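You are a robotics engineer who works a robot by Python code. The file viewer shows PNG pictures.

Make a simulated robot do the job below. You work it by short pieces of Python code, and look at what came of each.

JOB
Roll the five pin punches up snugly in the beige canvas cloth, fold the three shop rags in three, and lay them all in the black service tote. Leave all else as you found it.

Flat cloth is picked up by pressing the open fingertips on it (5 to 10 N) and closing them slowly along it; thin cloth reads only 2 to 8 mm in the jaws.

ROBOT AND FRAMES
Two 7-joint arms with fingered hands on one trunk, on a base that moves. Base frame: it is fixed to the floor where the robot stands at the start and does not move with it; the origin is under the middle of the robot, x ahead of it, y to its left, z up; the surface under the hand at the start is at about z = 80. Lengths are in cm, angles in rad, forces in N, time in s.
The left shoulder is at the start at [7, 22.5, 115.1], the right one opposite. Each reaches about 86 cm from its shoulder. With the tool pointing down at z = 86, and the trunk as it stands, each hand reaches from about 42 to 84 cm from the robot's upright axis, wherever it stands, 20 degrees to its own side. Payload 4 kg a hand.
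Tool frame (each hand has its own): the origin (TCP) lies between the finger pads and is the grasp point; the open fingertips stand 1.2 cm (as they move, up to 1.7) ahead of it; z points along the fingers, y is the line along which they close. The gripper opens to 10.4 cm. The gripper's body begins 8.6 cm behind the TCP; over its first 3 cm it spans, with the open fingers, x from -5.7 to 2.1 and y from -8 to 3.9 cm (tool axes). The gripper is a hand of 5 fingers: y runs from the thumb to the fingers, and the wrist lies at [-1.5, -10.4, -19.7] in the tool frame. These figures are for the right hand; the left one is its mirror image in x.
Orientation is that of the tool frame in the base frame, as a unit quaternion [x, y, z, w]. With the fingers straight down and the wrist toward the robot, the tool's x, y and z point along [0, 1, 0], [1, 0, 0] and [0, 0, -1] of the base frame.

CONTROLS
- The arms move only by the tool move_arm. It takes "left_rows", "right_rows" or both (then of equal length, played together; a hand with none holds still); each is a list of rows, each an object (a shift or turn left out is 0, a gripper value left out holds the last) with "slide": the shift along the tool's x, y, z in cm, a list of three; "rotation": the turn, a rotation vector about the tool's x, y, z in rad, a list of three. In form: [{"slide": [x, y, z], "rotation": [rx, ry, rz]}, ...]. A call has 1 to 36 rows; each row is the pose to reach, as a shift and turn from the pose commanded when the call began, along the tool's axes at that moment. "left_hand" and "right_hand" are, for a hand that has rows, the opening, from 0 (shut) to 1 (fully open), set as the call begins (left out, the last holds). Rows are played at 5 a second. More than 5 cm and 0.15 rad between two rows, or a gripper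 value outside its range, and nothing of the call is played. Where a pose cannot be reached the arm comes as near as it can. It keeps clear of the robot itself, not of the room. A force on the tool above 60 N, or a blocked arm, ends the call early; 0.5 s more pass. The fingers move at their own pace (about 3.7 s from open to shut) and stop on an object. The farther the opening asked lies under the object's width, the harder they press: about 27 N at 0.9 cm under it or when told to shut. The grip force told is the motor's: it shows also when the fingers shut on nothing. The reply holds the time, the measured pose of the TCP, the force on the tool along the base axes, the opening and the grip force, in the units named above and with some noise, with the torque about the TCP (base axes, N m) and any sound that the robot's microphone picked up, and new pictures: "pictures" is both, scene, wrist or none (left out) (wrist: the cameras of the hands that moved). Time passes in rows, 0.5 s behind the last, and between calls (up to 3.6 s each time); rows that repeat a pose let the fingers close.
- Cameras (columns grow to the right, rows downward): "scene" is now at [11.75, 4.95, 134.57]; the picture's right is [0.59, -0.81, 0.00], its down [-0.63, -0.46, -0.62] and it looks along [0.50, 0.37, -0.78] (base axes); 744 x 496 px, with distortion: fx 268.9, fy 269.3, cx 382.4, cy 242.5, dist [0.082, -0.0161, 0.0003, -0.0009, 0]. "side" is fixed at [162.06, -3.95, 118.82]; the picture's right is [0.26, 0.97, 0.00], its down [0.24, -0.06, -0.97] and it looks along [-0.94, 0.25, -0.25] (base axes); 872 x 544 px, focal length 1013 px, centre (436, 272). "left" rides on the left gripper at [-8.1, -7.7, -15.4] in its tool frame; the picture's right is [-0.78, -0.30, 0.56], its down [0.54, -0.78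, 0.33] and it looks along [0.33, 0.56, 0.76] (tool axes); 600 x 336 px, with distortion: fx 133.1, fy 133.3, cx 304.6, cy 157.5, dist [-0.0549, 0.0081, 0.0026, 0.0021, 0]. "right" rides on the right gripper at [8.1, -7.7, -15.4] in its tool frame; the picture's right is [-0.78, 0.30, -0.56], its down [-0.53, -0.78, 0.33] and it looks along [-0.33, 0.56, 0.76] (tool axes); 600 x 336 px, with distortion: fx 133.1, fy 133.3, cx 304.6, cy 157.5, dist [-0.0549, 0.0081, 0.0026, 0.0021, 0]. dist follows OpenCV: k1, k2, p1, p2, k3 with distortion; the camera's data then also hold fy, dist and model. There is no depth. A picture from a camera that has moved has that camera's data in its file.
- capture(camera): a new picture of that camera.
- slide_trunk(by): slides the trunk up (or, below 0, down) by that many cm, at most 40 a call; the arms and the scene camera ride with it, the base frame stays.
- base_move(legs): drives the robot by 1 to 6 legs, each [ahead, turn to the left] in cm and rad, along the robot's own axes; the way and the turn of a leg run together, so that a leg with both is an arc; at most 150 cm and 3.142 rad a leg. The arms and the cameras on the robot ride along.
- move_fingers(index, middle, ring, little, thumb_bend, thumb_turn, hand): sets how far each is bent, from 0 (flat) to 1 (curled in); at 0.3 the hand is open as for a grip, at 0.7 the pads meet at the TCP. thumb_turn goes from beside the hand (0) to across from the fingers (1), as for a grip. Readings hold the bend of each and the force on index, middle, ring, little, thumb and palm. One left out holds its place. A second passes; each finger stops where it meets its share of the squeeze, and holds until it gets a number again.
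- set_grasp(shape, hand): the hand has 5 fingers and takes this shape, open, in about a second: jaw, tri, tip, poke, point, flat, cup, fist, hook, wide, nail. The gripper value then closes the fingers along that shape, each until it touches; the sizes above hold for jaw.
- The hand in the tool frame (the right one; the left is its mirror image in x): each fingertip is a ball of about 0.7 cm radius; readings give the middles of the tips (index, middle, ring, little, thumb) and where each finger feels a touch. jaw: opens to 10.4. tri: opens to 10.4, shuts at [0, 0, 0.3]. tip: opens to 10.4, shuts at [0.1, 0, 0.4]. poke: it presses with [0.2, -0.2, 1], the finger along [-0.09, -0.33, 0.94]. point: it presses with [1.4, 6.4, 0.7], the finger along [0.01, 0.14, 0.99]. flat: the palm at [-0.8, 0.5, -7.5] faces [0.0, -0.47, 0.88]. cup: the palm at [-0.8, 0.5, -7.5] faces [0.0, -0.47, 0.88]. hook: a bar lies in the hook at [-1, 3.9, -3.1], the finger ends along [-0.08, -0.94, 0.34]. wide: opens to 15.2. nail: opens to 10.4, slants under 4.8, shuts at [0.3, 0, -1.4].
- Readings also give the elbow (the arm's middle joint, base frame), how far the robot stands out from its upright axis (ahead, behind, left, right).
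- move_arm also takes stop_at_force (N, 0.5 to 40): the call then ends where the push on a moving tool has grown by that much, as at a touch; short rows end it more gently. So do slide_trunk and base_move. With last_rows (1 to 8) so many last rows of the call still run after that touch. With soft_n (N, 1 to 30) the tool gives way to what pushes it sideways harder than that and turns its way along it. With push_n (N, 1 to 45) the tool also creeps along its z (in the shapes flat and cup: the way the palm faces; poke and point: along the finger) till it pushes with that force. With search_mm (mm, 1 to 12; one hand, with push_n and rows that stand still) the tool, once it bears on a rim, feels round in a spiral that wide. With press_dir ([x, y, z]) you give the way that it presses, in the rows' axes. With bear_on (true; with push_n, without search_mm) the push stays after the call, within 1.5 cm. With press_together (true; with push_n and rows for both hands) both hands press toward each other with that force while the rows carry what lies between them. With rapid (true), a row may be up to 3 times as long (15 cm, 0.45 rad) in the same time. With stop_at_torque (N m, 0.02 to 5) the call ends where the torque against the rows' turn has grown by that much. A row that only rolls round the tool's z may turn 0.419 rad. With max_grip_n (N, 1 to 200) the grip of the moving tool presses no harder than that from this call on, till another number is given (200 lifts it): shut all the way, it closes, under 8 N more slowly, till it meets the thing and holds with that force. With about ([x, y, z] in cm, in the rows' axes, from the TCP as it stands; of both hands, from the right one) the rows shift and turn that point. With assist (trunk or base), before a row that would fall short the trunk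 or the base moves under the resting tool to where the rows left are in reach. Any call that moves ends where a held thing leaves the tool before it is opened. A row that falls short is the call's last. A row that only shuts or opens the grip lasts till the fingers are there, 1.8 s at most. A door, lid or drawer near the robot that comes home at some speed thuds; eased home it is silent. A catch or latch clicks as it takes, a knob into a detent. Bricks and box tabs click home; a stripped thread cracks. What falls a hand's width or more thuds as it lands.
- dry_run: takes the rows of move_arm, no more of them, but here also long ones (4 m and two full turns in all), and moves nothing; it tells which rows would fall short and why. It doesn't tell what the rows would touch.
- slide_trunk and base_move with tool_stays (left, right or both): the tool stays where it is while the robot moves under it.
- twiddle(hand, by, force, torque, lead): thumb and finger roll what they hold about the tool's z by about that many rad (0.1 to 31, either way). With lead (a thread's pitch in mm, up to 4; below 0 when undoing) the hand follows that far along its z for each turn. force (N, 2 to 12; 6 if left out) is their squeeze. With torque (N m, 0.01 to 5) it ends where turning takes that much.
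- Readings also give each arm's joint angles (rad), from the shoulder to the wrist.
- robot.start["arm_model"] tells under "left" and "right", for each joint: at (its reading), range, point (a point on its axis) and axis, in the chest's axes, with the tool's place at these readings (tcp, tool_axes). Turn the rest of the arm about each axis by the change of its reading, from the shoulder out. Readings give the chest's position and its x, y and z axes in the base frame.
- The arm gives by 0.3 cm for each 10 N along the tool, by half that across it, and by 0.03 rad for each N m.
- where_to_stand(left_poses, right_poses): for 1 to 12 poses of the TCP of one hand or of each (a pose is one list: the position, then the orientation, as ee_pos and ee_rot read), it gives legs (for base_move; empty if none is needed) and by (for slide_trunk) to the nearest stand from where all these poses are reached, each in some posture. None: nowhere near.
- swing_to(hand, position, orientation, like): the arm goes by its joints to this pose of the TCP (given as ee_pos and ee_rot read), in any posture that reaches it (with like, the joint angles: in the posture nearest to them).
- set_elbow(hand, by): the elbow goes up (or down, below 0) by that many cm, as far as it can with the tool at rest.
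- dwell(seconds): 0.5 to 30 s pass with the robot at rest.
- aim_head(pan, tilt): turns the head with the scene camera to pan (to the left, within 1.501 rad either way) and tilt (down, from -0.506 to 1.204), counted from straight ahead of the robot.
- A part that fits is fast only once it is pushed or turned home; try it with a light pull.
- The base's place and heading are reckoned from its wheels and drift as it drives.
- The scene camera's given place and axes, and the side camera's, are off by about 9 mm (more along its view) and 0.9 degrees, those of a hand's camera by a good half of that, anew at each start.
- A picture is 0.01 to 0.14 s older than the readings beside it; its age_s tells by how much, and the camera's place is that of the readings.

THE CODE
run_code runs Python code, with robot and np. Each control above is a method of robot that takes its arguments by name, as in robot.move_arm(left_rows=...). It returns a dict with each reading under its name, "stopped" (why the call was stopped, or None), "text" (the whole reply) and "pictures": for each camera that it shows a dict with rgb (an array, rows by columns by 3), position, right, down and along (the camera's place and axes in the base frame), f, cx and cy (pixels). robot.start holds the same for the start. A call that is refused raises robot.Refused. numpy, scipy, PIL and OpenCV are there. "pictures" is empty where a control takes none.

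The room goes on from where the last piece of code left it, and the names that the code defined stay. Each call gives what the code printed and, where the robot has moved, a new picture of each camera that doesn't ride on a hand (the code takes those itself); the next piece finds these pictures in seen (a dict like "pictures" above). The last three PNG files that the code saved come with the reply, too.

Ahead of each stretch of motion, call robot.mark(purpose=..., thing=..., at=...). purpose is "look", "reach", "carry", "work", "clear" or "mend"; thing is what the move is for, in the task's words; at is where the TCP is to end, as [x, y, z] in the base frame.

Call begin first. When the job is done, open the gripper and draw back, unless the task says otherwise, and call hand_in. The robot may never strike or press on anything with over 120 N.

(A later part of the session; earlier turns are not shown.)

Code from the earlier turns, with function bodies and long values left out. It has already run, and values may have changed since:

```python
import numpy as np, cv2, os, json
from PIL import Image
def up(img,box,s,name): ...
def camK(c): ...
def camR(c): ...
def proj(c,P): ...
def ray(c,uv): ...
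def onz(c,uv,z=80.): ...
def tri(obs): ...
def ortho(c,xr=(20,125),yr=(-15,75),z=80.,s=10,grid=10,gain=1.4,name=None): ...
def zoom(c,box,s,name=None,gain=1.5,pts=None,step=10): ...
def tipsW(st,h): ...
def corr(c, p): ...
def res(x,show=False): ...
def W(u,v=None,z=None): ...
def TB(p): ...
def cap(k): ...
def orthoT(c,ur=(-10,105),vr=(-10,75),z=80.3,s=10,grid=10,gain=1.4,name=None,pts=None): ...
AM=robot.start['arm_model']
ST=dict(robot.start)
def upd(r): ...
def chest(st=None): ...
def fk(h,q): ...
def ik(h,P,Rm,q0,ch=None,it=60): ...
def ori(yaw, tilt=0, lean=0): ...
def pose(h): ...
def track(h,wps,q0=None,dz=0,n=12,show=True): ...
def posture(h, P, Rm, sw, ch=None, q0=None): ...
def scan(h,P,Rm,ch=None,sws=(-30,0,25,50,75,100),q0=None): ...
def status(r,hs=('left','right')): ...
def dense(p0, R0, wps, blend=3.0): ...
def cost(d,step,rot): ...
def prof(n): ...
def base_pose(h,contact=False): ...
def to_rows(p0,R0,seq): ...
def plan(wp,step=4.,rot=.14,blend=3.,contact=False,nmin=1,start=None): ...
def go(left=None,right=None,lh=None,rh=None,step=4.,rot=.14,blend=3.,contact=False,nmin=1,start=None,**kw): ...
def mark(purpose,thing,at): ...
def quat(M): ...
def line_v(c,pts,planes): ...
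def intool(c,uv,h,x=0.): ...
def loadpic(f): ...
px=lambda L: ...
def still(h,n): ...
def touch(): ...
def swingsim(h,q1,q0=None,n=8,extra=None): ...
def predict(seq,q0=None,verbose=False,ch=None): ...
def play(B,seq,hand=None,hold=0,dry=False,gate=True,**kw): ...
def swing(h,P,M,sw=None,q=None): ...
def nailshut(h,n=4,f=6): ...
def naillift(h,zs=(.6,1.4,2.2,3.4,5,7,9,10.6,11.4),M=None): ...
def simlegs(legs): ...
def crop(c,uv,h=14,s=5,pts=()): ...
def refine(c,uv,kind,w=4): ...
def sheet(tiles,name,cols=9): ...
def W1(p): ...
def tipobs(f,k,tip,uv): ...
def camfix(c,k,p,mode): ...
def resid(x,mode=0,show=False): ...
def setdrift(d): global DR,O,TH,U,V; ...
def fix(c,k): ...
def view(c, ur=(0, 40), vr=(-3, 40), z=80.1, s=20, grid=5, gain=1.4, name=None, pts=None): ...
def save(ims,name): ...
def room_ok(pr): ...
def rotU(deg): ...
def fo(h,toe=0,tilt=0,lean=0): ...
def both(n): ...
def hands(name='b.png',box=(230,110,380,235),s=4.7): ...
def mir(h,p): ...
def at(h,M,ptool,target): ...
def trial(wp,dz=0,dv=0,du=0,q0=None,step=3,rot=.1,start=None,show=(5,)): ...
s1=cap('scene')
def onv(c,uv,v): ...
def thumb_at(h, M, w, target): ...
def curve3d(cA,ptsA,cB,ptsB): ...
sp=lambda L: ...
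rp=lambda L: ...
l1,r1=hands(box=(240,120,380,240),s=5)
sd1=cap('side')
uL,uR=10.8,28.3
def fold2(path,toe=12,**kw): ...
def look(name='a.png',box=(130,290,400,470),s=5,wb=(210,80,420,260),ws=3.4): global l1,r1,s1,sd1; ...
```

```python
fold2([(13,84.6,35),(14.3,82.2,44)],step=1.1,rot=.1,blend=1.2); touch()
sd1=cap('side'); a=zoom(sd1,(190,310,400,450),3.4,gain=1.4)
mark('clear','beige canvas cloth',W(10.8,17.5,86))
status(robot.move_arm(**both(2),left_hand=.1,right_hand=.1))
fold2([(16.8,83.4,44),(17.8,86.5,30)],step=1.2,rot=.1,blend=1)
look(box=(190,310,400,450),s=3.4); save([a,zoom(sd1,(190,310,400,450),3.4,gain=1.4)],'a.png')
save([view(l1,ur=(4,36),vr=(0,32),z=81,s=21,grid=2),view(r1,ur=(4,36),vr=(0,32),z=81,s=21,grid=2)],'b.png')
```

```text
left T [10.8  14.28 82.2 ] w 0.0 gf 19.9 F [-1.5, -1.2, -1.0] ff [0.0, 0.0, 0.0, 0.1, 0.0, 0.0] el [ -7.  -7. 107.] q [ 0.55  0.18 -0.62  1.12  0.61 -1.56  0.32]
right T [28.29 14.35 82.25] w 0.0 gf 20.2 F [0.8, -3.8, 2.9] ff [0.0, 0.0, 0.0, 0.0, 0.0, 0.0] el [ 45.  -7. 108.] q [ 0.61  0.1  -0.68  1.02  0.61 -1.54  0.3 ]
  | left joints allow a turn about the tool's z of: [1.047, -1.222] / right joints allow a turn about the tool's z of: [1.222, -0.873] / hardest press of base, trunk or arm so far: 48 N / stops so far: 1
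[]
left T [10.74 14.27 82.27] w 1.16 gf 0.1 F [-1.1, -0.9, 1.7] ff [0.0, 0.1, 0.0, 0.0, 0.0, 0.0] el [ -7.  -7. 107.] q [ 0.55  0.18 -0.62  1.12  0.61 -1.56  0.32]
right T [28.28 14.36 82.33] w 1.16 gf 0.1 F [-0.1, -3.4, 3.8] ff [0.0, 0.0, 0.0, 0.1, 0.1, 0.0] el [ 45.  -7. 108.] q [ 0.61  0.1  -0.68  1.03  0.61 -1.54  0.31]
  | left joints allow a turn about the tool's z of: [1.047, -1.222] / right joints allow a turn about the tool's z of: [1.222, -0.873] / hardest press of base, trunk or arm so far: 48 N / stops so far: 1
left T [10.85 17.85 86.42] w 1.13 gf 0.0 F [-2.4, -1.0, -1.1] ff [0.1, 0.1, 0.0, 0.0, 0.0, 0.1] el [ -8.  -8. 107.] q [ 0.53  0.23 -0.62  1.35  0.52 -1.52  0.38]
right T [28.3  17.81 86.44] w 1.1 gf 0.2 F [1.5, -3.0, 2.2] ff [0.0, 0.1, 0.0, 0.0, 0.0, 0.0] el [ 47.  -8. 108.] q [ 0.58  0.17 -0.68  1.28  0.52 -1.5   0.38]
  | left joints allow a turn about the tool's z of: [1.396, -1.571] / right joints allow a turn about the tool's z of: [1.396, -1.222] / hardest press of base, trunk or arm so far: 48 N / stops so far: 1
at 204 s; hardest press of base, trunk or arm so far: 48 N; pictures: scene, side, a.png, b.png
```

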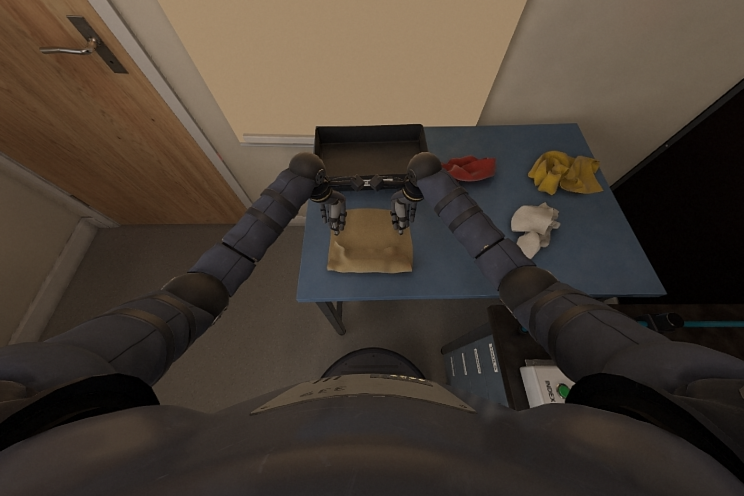

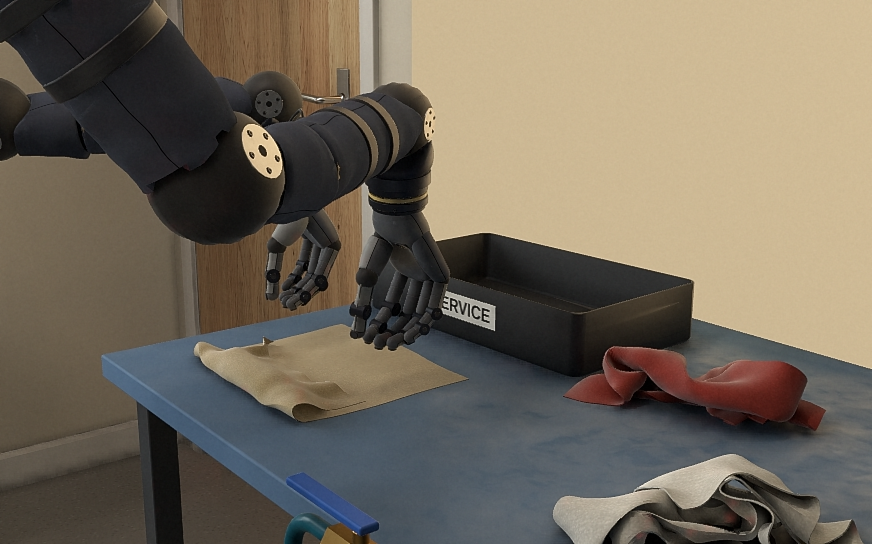

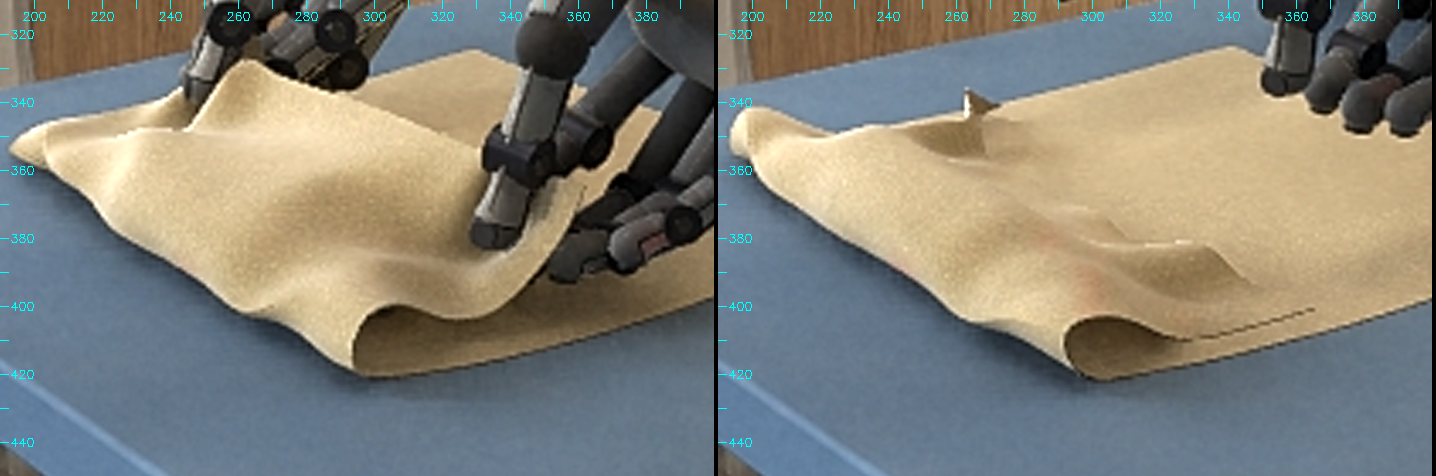

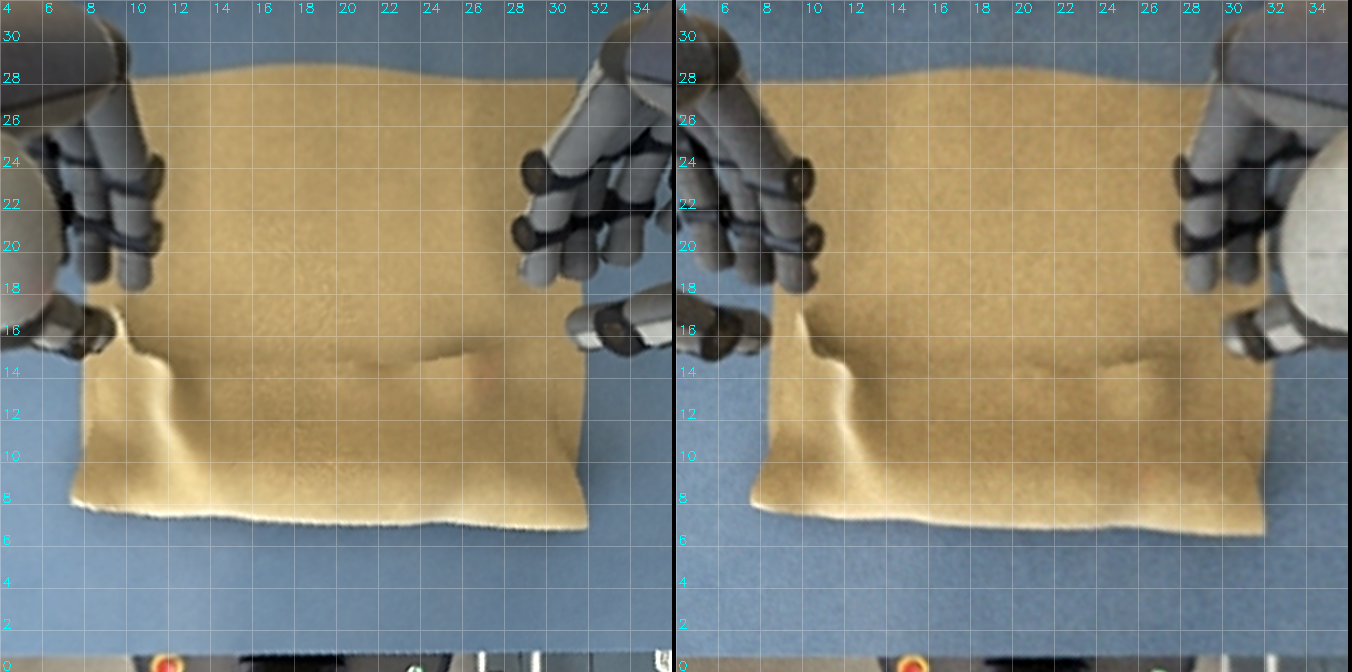

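```python
look(name='a.png',box=(130,290,400,470),s=4)
im=view(s1,(-5,105),(-5,68),s=9,name='c.png',gain=1.3)
print(ST.keys())
print(ST['left_joint angles'],ST['right_joint angles'],ST['right_fingertips'])
```

```text
dict_keys(['stopped', 'text', 'time_s', 'left_ee_pos', 'left_ee_rot', 'left_wrist_force', 'left_wrist_torque', 'left_gripper_width', 'left_finger_force', 'left_shape', 'left_bend', 'left_finger forces', 'left_fingertips', 'left_joint angles', 'left_elbow', 'right_ee_pos', 'right_ee_rot', 'right_wrist_force', 'right_wrist_torque', 'right_gripper_width', 'right_finger_force', 'right_shape', 'right_bend', 'right_finger forces', 'right_fingertips', 'right_joint angles', 'right_elbow', 'trunk travel left (down, up)', 'robot x, y, heading', 'stands out', 'chest position', 'chest axes', 'head pan, tilt', 'pictures', 'arm_model', "left joints allow a turn about the tool's z of", 'left_mean force', 'left_touch', 'right_mean force', 'stopped in row 4 (left hand)', 'stopped in row 6 (left hand)', 'the left forearm leant on something, up to 49 N', 'hardest press of base, trunk or arm so far', 'stops so far', 'stopped in row 13 (left hand)', 'the left forearm leant on something, up to 9 N', 'cut short', "right joints allow a turn about the tool's z of"])
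[0.529, 0.232, -0.62, 1.351, 0.525, -1.518, 0.38] [0.578, 0.169, -0.679, 1.285, 0.52, -1.501, 0.38] [[0.6, 1.34, 0.41], [-1.1, 1.23, 0.38], [-2.77, 1.32, 0.08], [-4.24, 1.57, -1.25], [-0.01, -1.49, 0.29]]
at 204 s; hardest press of base, trunk or arm so far: 48 N; pictures: b.png, a.png, c.png
```

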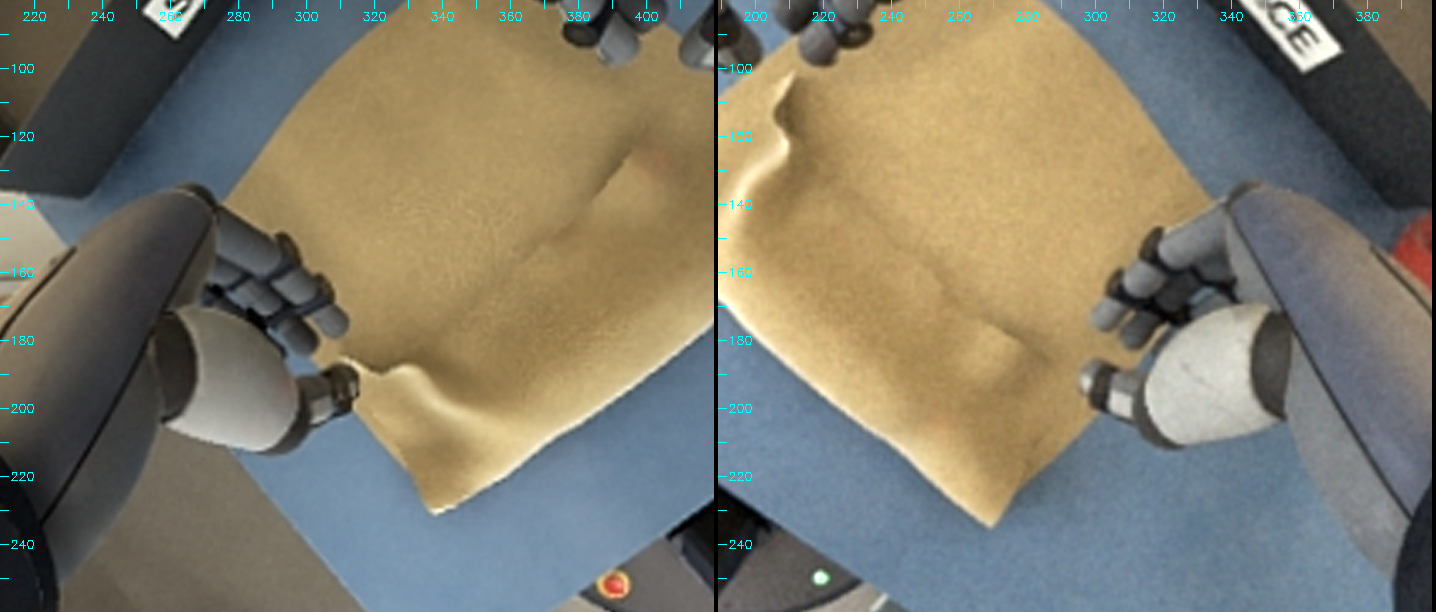

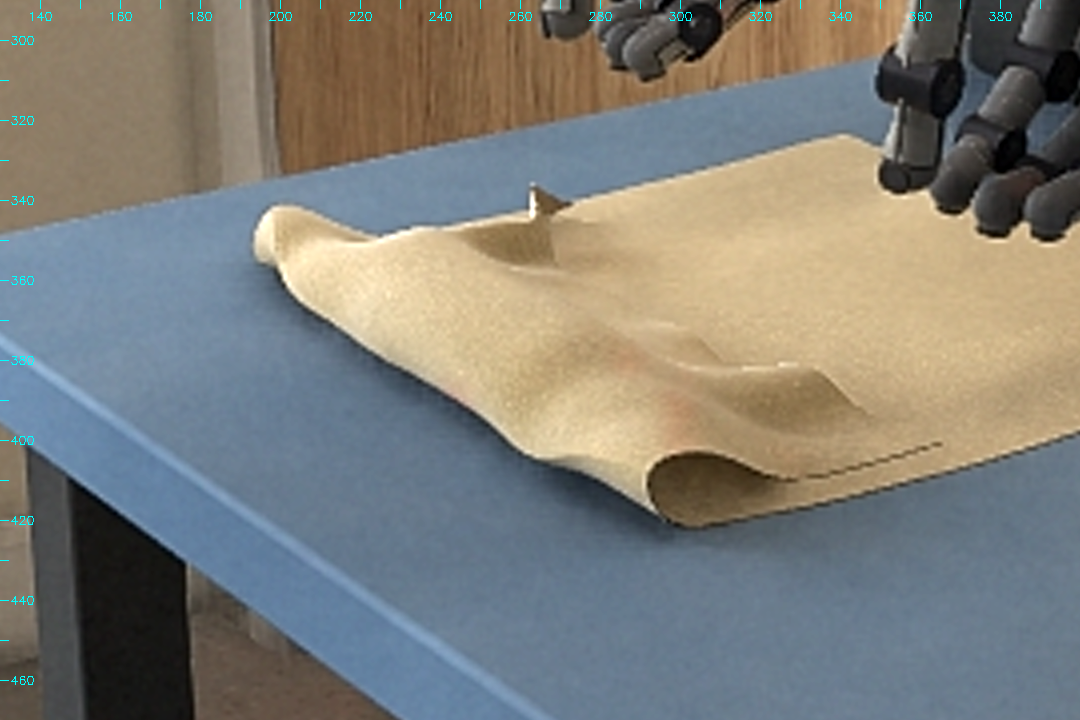

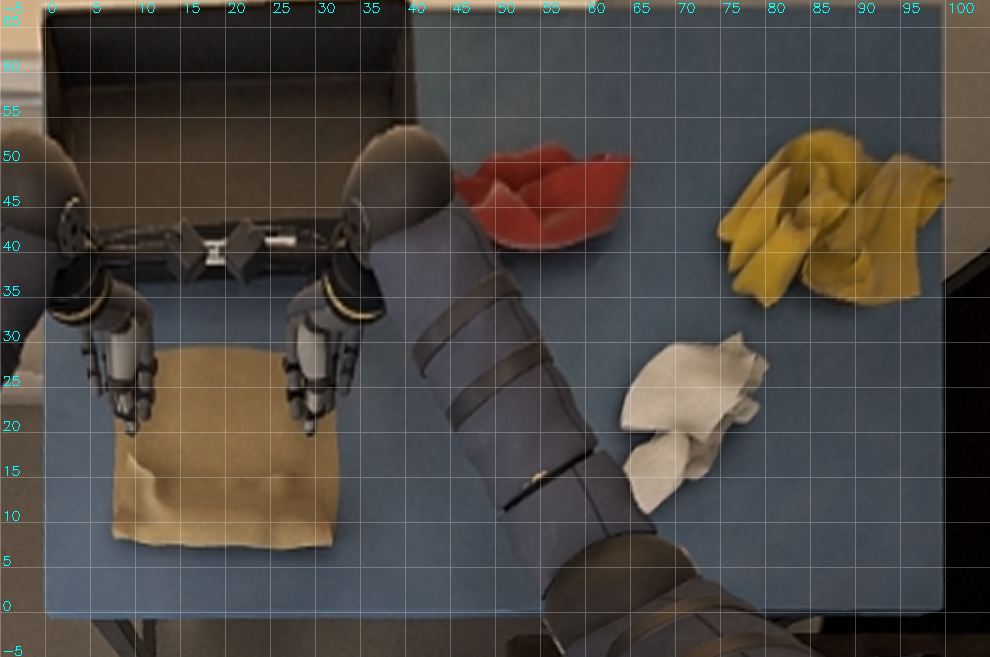

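```python
def avg(k,n=6):
    cs=[cap(k) for _ in range(n)]; c=dict(cs[-1]); c['rgb']=np.mean([x['rgb'].astype(np.float32) for x in cs],0); return c
def stretch(im,lo=2,hi=99.5):
    g=im.astype(float).mean(2); a,b=np.percentile(g,[lo,hi]); return np.clip((im.astype(float)-a)/(b-a)*230+10,0,255).astype(np.uint8)
A={k:avg(k) for k in('left','right','scene','side')}
ims=[]
for k in('left','right','scene'):
    im=view(A[k],(5,34),(5,19),z=81.8,s=34,grid=2,gain=1.0)
    g=im.astype(float).mean(2); g=np.clip((g-np.percentile(g,25))/(np.percentile(g,99)-np.percentile(g,25))*255,0,255).astype(np.uint8)
    ims.append(np.dstack([g]*3))
Image.fromarray(np.vstack(ims)).save('a.png')
im=zoom(A['side'],(185,325,380,430),6,gain=1.3)
for v,z,col in[(7.4,80.8,(255,0,0)),(9,82.6,(0,255,0)),(10.3,82.6,(0,0,255)),(12,80.3,(255,0,255)),(15,80.3,(0,0,0))]:
    uv=proj(A['side'],W(np.array([[u,v,z] for u in(8,14,19,25,31)],float)))
    for p in uv: cv2.circle(im,(int((p[0]-185)*6),int((p[1]-325)*6)),3,col,-1)
Image.fromarray(im).save('b.png')
print(robot.dry_run.__doc__)
```

```text
None
at 204 s; hardest press of base, trunk or arm so far: 48 N; pictures: a.png, b.png
```

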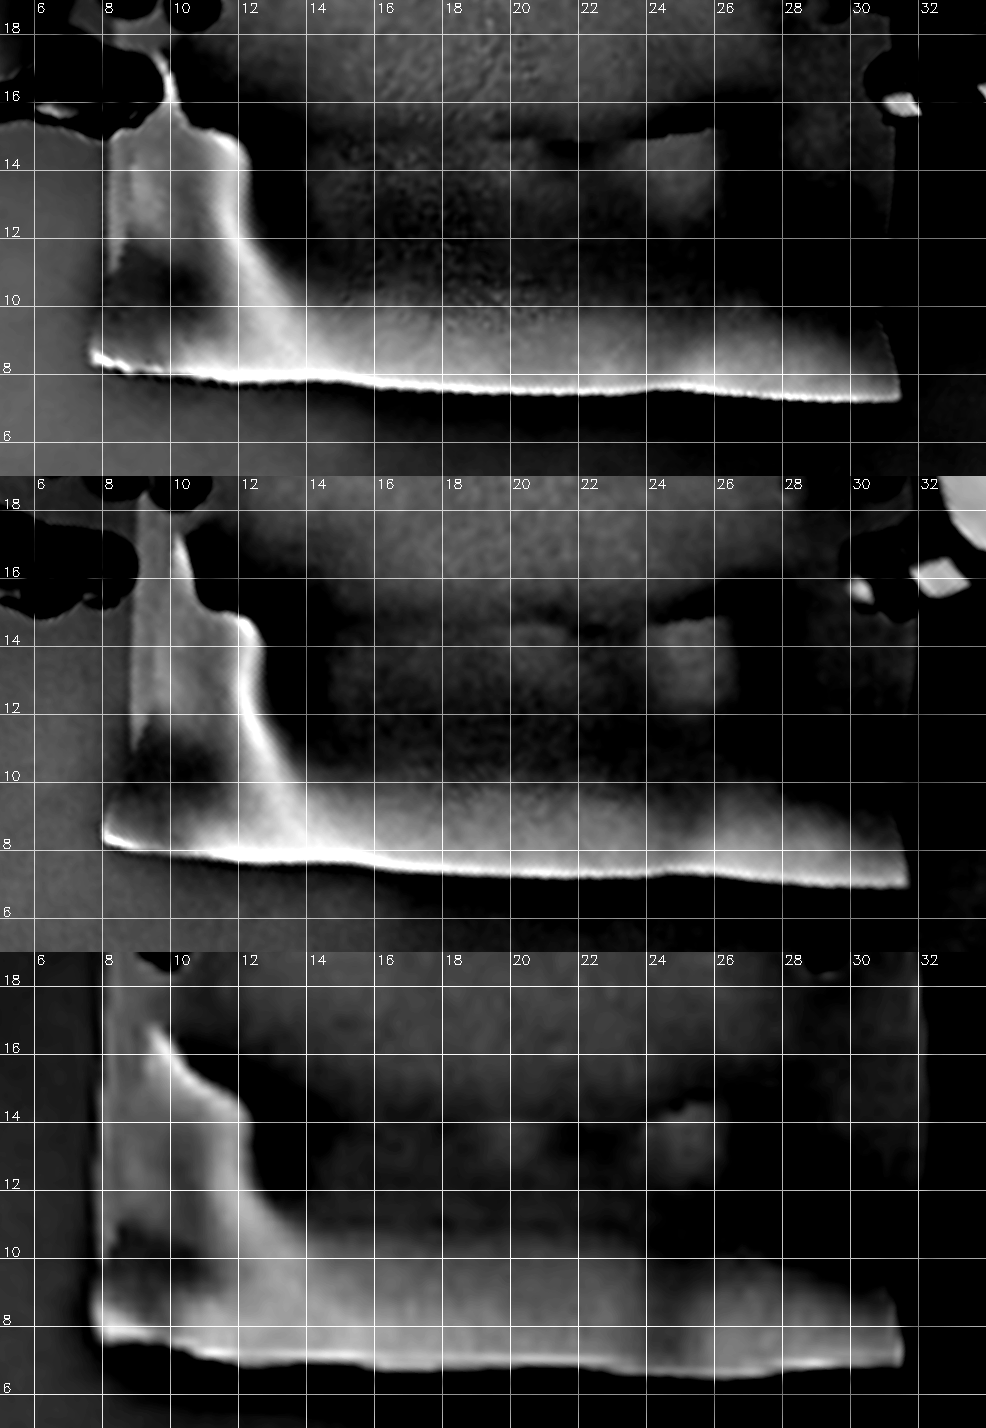

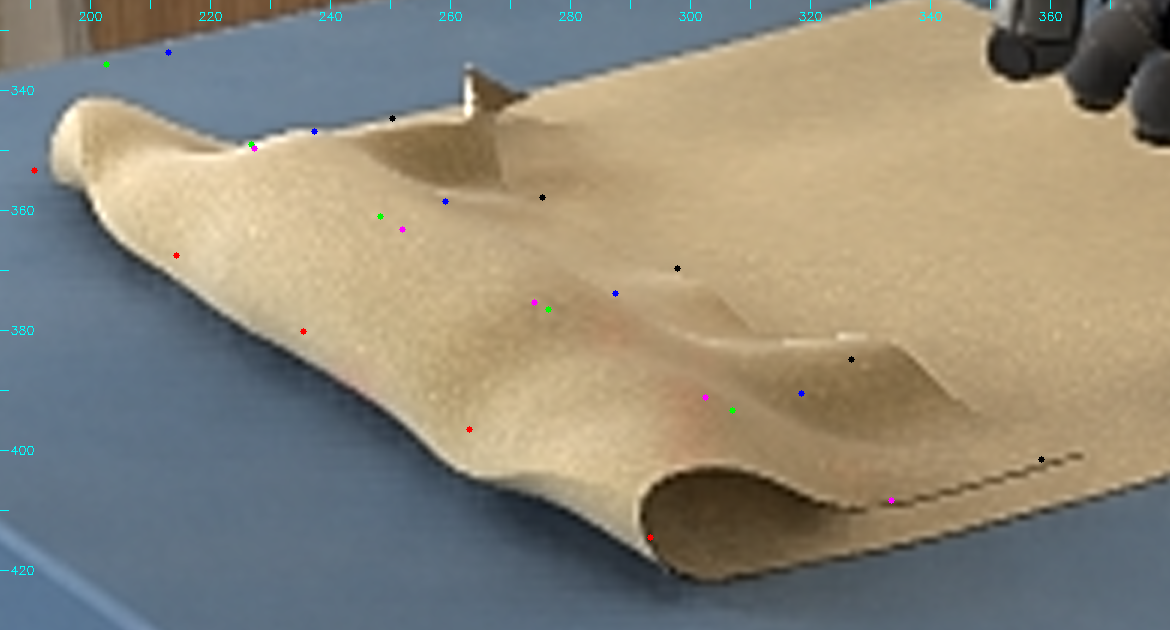

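```python
UR=18.8; YAW=88
def thp(v,z,tilt,w,u=None): return thumb_at('right',ori(YAW,tilt),w,[u or UR,v,z])
def fip(v,z,tilt,w,u=None): return at('right',ori(YAW,tilt),[0,w/2+.75,.4],[u or UR,v,z])
wpR=[thp(9.6,84.9,12,4.6)]
wpL=[(W([-3.5,15,86.5]),fo('left',15,12))]
pr=go(left=wpL,right=wpR,lh=.1,rh=.44,dry=True)
st={'right':wpR[-1]}
drag=[thp(9.0,83.15,10,4.6)+(.2,),thp(7.9,82.8,0,4.6)+(.5,),thp(6.8,81.7,-13,4.6)+(.5,),thp(6.4,80.95,-22,4.6)]
roll=[thp(9.5,84,30,3.7),thp(11,84.8,50,3.7)]
B,seq,n=plan({'right':drag+roll},1.,.1,start=st); p2=predict(seq,q0={'right':pr['right']['q']},verbose=True); print(room_ok(p2)); print(p2['right']['Q'][::3].round(2)); print(AM['right']['range'])
```

```text
pred left n 5 err 0.0 margin 0.52 q [ 0.18  0.63 -0.43  1.75  0.59 -1.18  0.25] elbow end [-21. -18. 108.] min [-21. -18. 106.] max [-11.  -9. 108.]
 pred right n 5 err 0.0 margin 0.46 q [ 0.36  0.06 -0.89  1.53 -0.03 -1.44  0.9 ] elbow end [ 43. -14. 104.] min [ 43. -14. 104.] max [ 47.  -9. 107.]
 dry: None | every row is in reach
 pred right n 21 err 0.0 margin 0.22 q [ 0.69 -0.18 -0.66  0.76  0.42 -1.61  0.58] elbow end [ 36.  -5. 110.] min [ 36. -22. 102.] max [ 47.  -5. 110.]
None
[[ 0.35  0.06 -0.89  1.53 -0.04 -1.42  0.91]
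 [ 0.24  0.12 -0.98  1.61 -0.28 -1.3   1.05]
 [ 0.13  0.17 -1.09  1.62 -0.7  -1.16  1.3 ]
 [ 0.18  0.14 -1.02  1.63 -0.44 -1.24  1.13]
 [ 0.3   0.08 -0.91  1.55 -0.09 -1.39  0.93]
 [ 0.43 -0.01 -0.8   1.34  0.17 -1.53  0.78]
 [ 0.6  -0.12 -0.7   0.97  0.36 -1.61  0.65]]
[[-1.15192, 2.96706], [-0.40143, 2.56563], [-2.56563, 2.56563], [0.03491, 2.51327], [-2.86234, 2.86234], [-2.00713, 2.00713], [-3.00197, 3.00197]]
at 204 s; hardest press of base, trunk or arm so far: 48 N; pictures: scene, side
```

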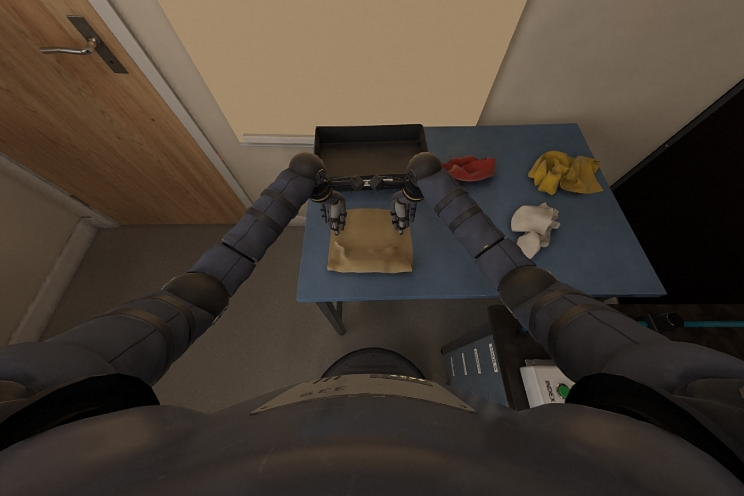

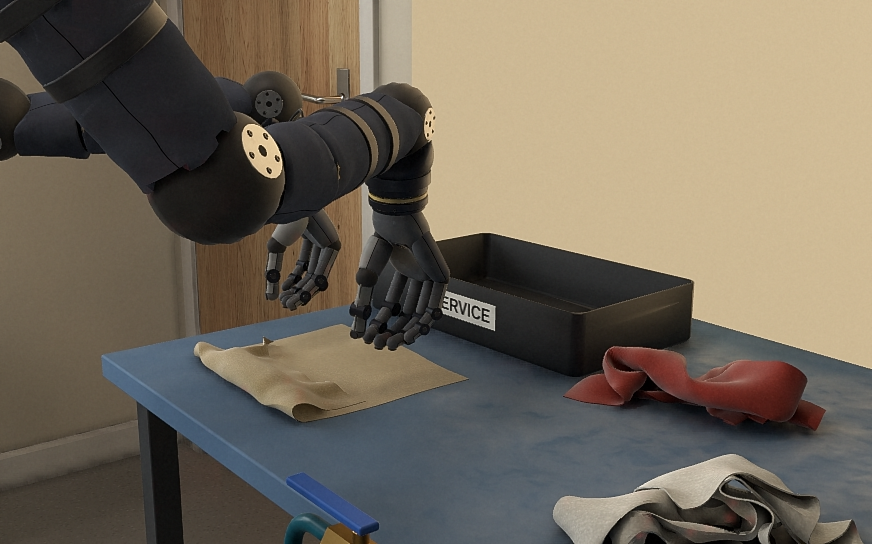

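```python
mark('reach','canvas cloth with the punches',wpR[-1][0])
go(left=wpL,right=wpR,lh=.1,rh=.44,step=3,nmin=7)
print(TB(tipsW(ST,'right')).round(2))
look(name='a.png',box=(185,290,385,440),s=5,wb=(210,80,420,260),ws=3.4)
```

```text
left T [-3.53 14.91 86.51] w 1.13 gf 0.1 F [-1.4, -0.7, -0.3] ff [0.1, 0.0, 0.1, 0.0, 0.0, 0.0] el [-21. -18. 108.] q [ 0.17  0.63 -0.43  1.75  0.59 -1.19  0.25]
right T [18.97 12.58 84.52] w 4.47 gf 0.1 F [0.1, -0.6, 1.1] ff [0.1, 0.0, 0.0, 0.0, 0.1, 0.1] el [ 43. -14. 103.] q [ 0.35  0.06 -0.88  1.54 -0.04 -1.43  0.88]
  | left joints allow a turn about the tool's z of: [3.142, -1.92] / right joints allow a turn about the tool's z of: [0.524, -2.443] / hardest press of base, trunk or arm so far: 48 N / stops so far: 1
[[18.46 15.46 83.58]
 [20.16 15.36 83.53]
 [21.83 15.43 83.9 ]
 [23.32 15.81 84.96]
 [18.92  9.44 84.89]]
at 206 s; hardest press of base, trunk or arm so far: 48 N; pictures: scene, side, b.png, a.png
```

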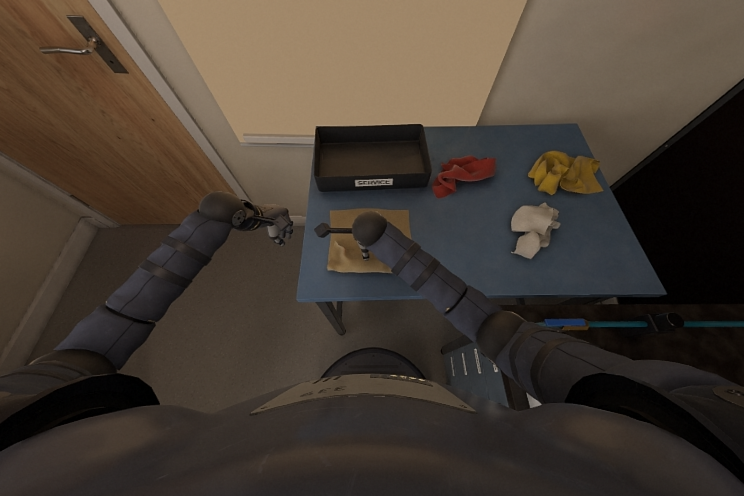

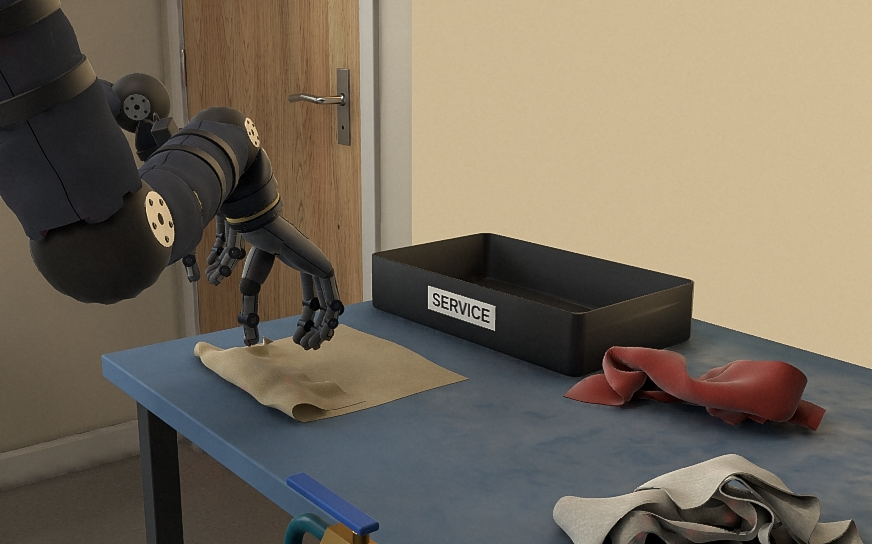

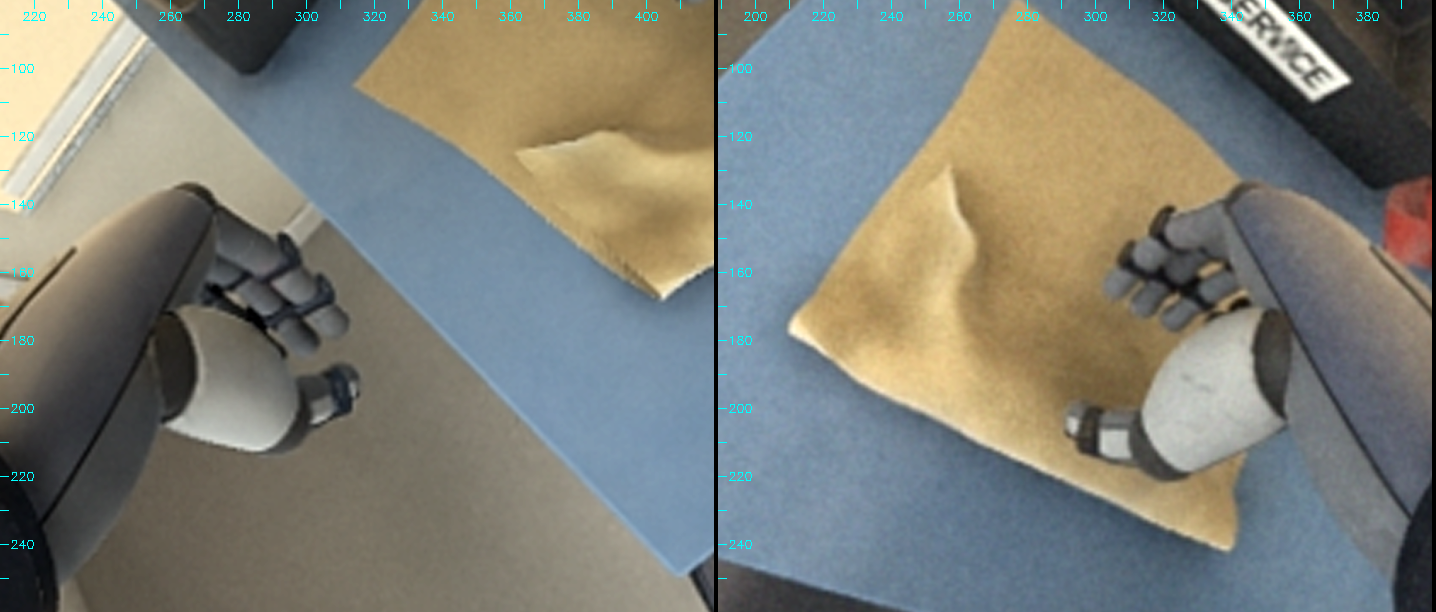

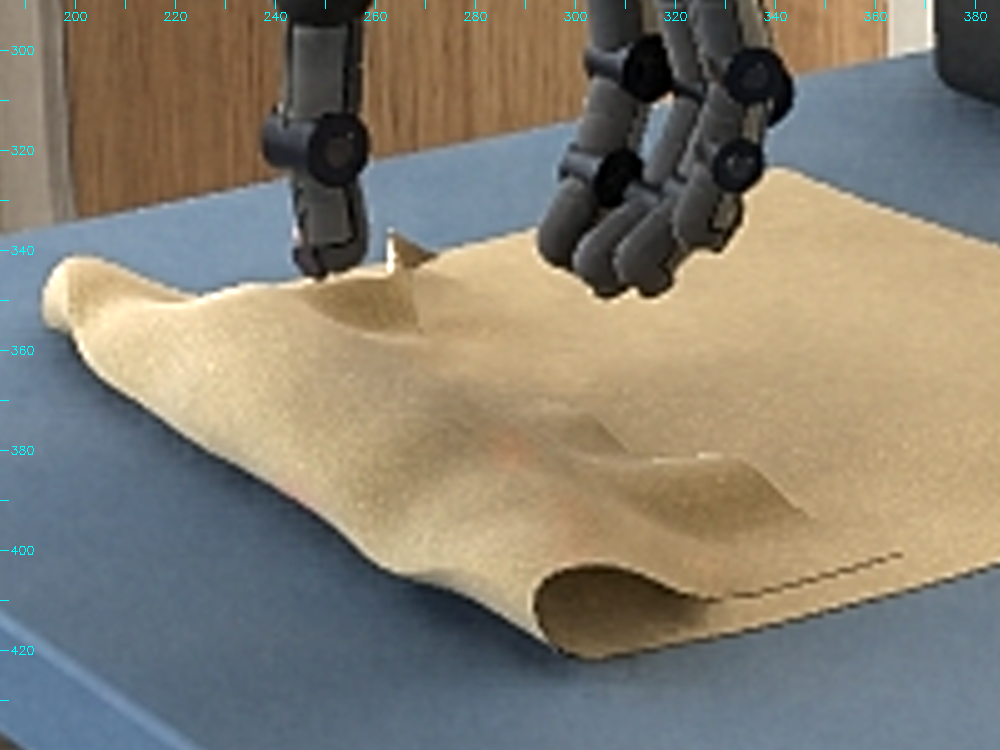

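```python
p=thp(9.3,83.1,10,4.5)
mark('work','canvas cloth: draw the flap snug',thp(6.4,80.95,-22,4.5)[0])
go(right=[p],step=.6,nmin=4,hold=1,stop_at_force=6)
print(TB(tipsW(ST,'right')).round(2))
def sideview(name='a.png',box=(170,300,390,440),s=5):
    global sd1; sd1=cap('side'); return zoom(sd1,box,s,name,gain=1.35)
sideview();
```

```text
right T [18.9  12.26 82.79] w 4.47 gf 0.1 F [0.0, -0.6, 2.4] ff [0.1, 0.1, 0.0, 0.0, 0.1, 0.0] el [ 43. -15. 103.] q [ 0.32  0.06 -0.89  1.51 -0.09 -1.37  0.92]
  | right joints allow a turn about the tool's z of: [0.524, -2.443] / hardest press of base, trunk or arm so far: 48 N / stops so far: 1
[[18.43 15.18 81.93]
 [20.13 15.06 81.89]
 [21.8  15.08 82.26]
 [23.29 15.41 83.33]
 [18.79  9.11 83.07]]
at 207 s; hardest press of base, trunk or arm so far: 48 N; pictures: scene, side, a.png
```

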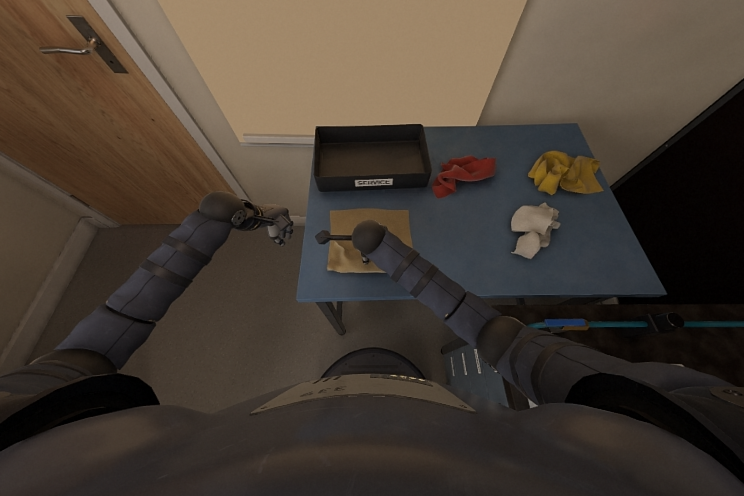

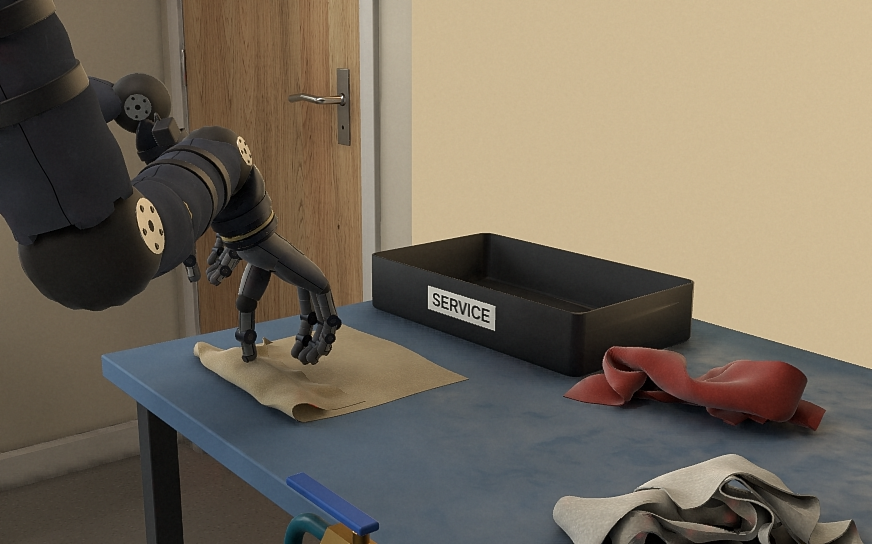

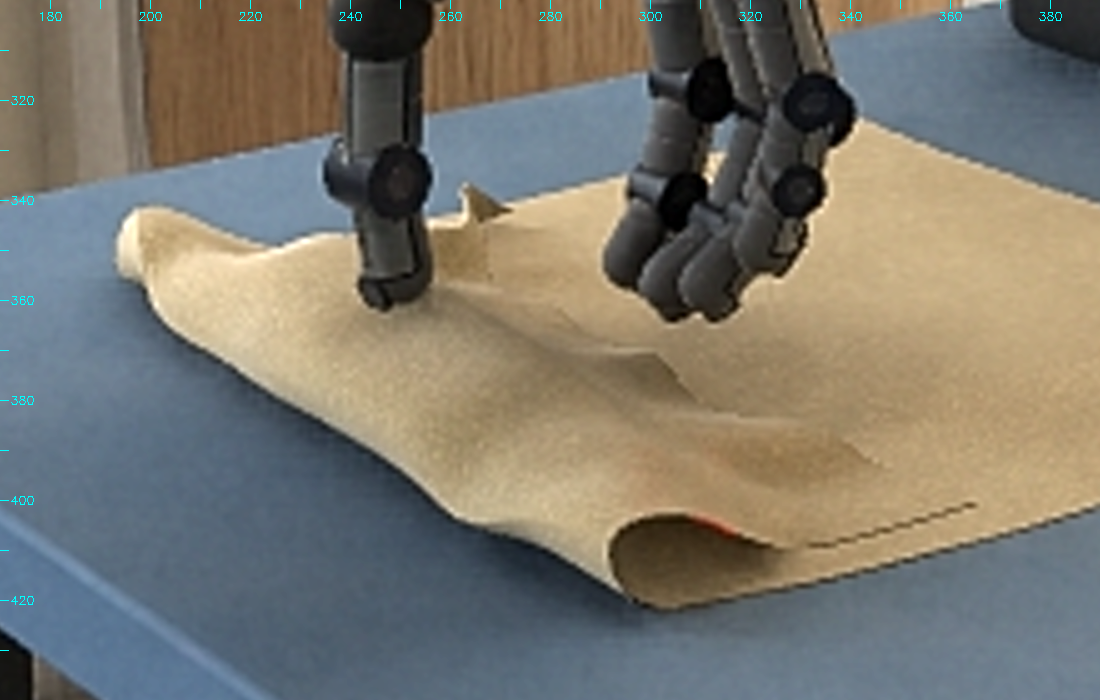

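```python
drag=[thp(8.3,82.9,4,4.5)+(.3,),thp(7.5,82.35,-5,4.5)+(.4,),thp(6.9,81.55,-14,4.5)+(.4,),thp(6.5,80.95,-22,4.5)]
go(right=drag,step=.7,rot=.09,stop_at_force=12)
print(TB(tipsW(ST,'right')).round(2))
sideview(); r1=cap('right'); l1=cap('left')
save([view(r1,(4,35),(2,22),z=81.3,s=22,grid=2,gain=1.2),view(l1,(4,35),(2,22),z=81.3,s=22,grid=2,gain=1.2)],'b.png')
```

```text
right T [18.92  9.15 82.36] w 4.55 gf 0.1 F [-0.3, -2.5, 3.0] ff [0.1, 0.0, 0.1, 0.0, 0.1, 0.0] el [ 47. -23. 102.] q [ 0.1   0.18 -1.12  1.6  -0.83 -1.13  1.4 ]
  | right joints allow a turn about the tool's z of: [0.698, -2.094] / hardest press of base, trunk or arm so far: 48 N / stops so far: 1
[[18.42 12.07 83.17]
 [20.12 12.01 83.09]
 [21.78 11.85 83.45]
 [23.26 11.58 84.55]
 [18.86  6.33 80.93]]
at 210 s; hardest press of base, trunk or arm so far: 48 N; pictures: scene, side, a.png, b.png
```

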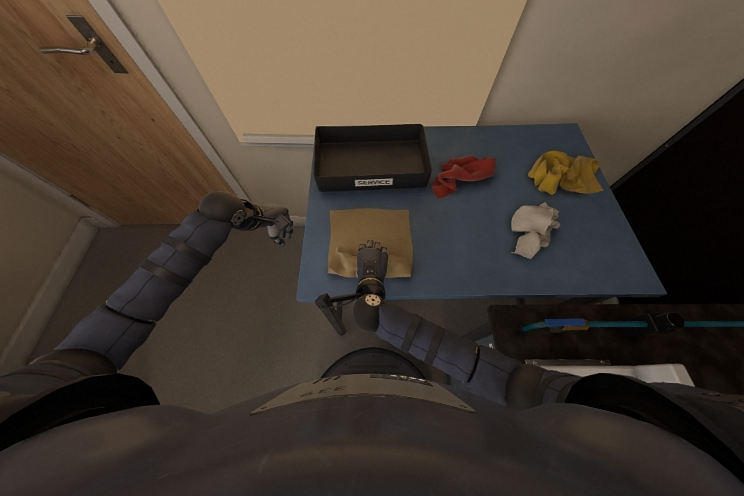

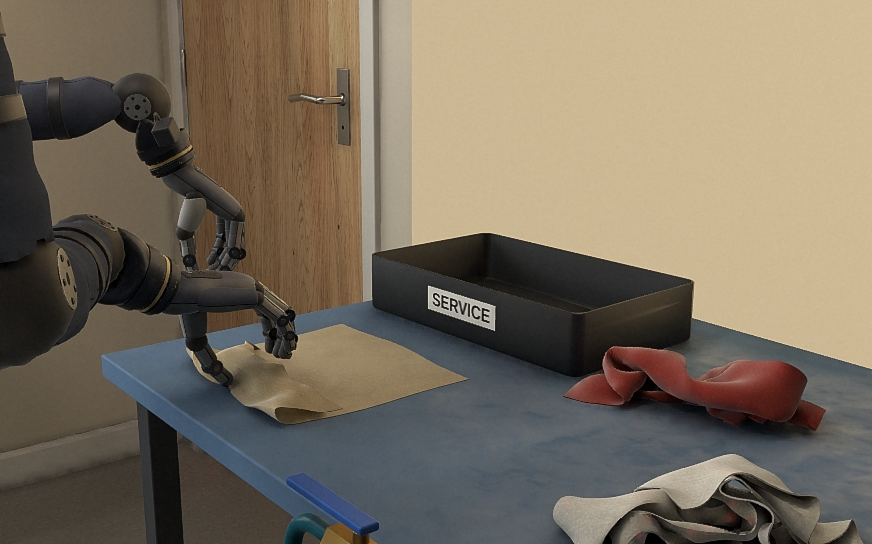

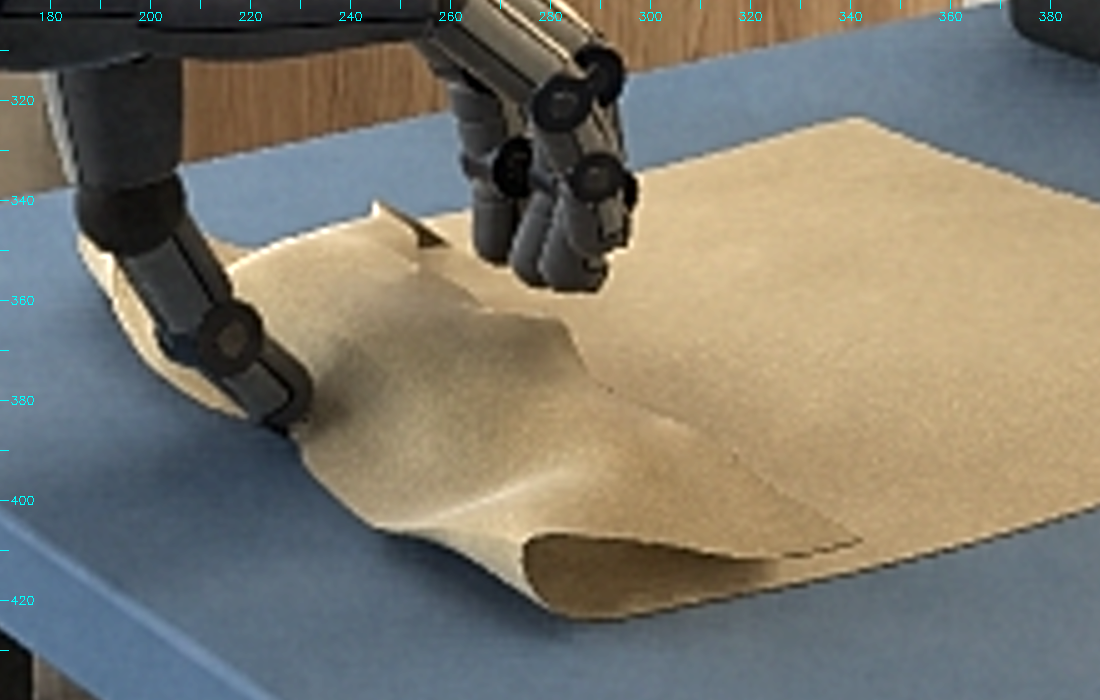

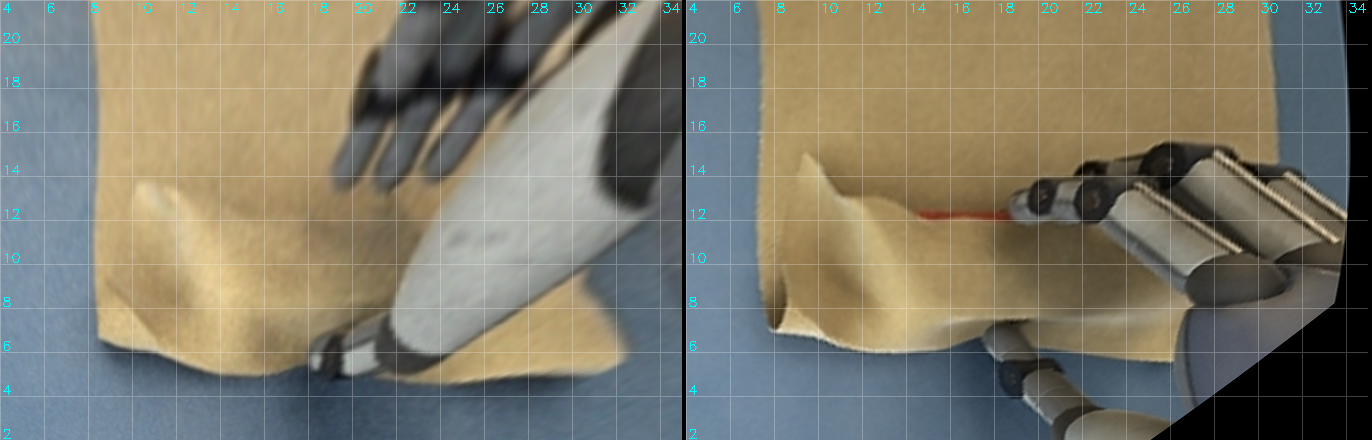

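```python
A={k:avg(k,5) for k in('left','right')}
for k in A:
    print(k,TB(A[k]['position']).round(1),proj(A[k],W(np.array([[10,12,81],[19,12,81],[28,12,81],[19,6,81.]]))).round(0).tolist())
save([zoom(A['left'],(375,70,500,175),6,gain=1.4),zoom(A['right'],(220,140,350,245),6,gain=1.4)],'a.png')
```

```text
left [  2.3   9.3 104. ] [[393.0, 139.0], [438.0, 95.0], [489.0, 46.0], [485.0, 118.0]]
right [10.6 -3.7 94.2] [[250.0, 143.0], [300.0, 173.0], [337.0, 195.0], [296.0, 205.0]]
at 210 s; hardest press of base, trunk or arm so far: 48 N; pictures: a.png
```

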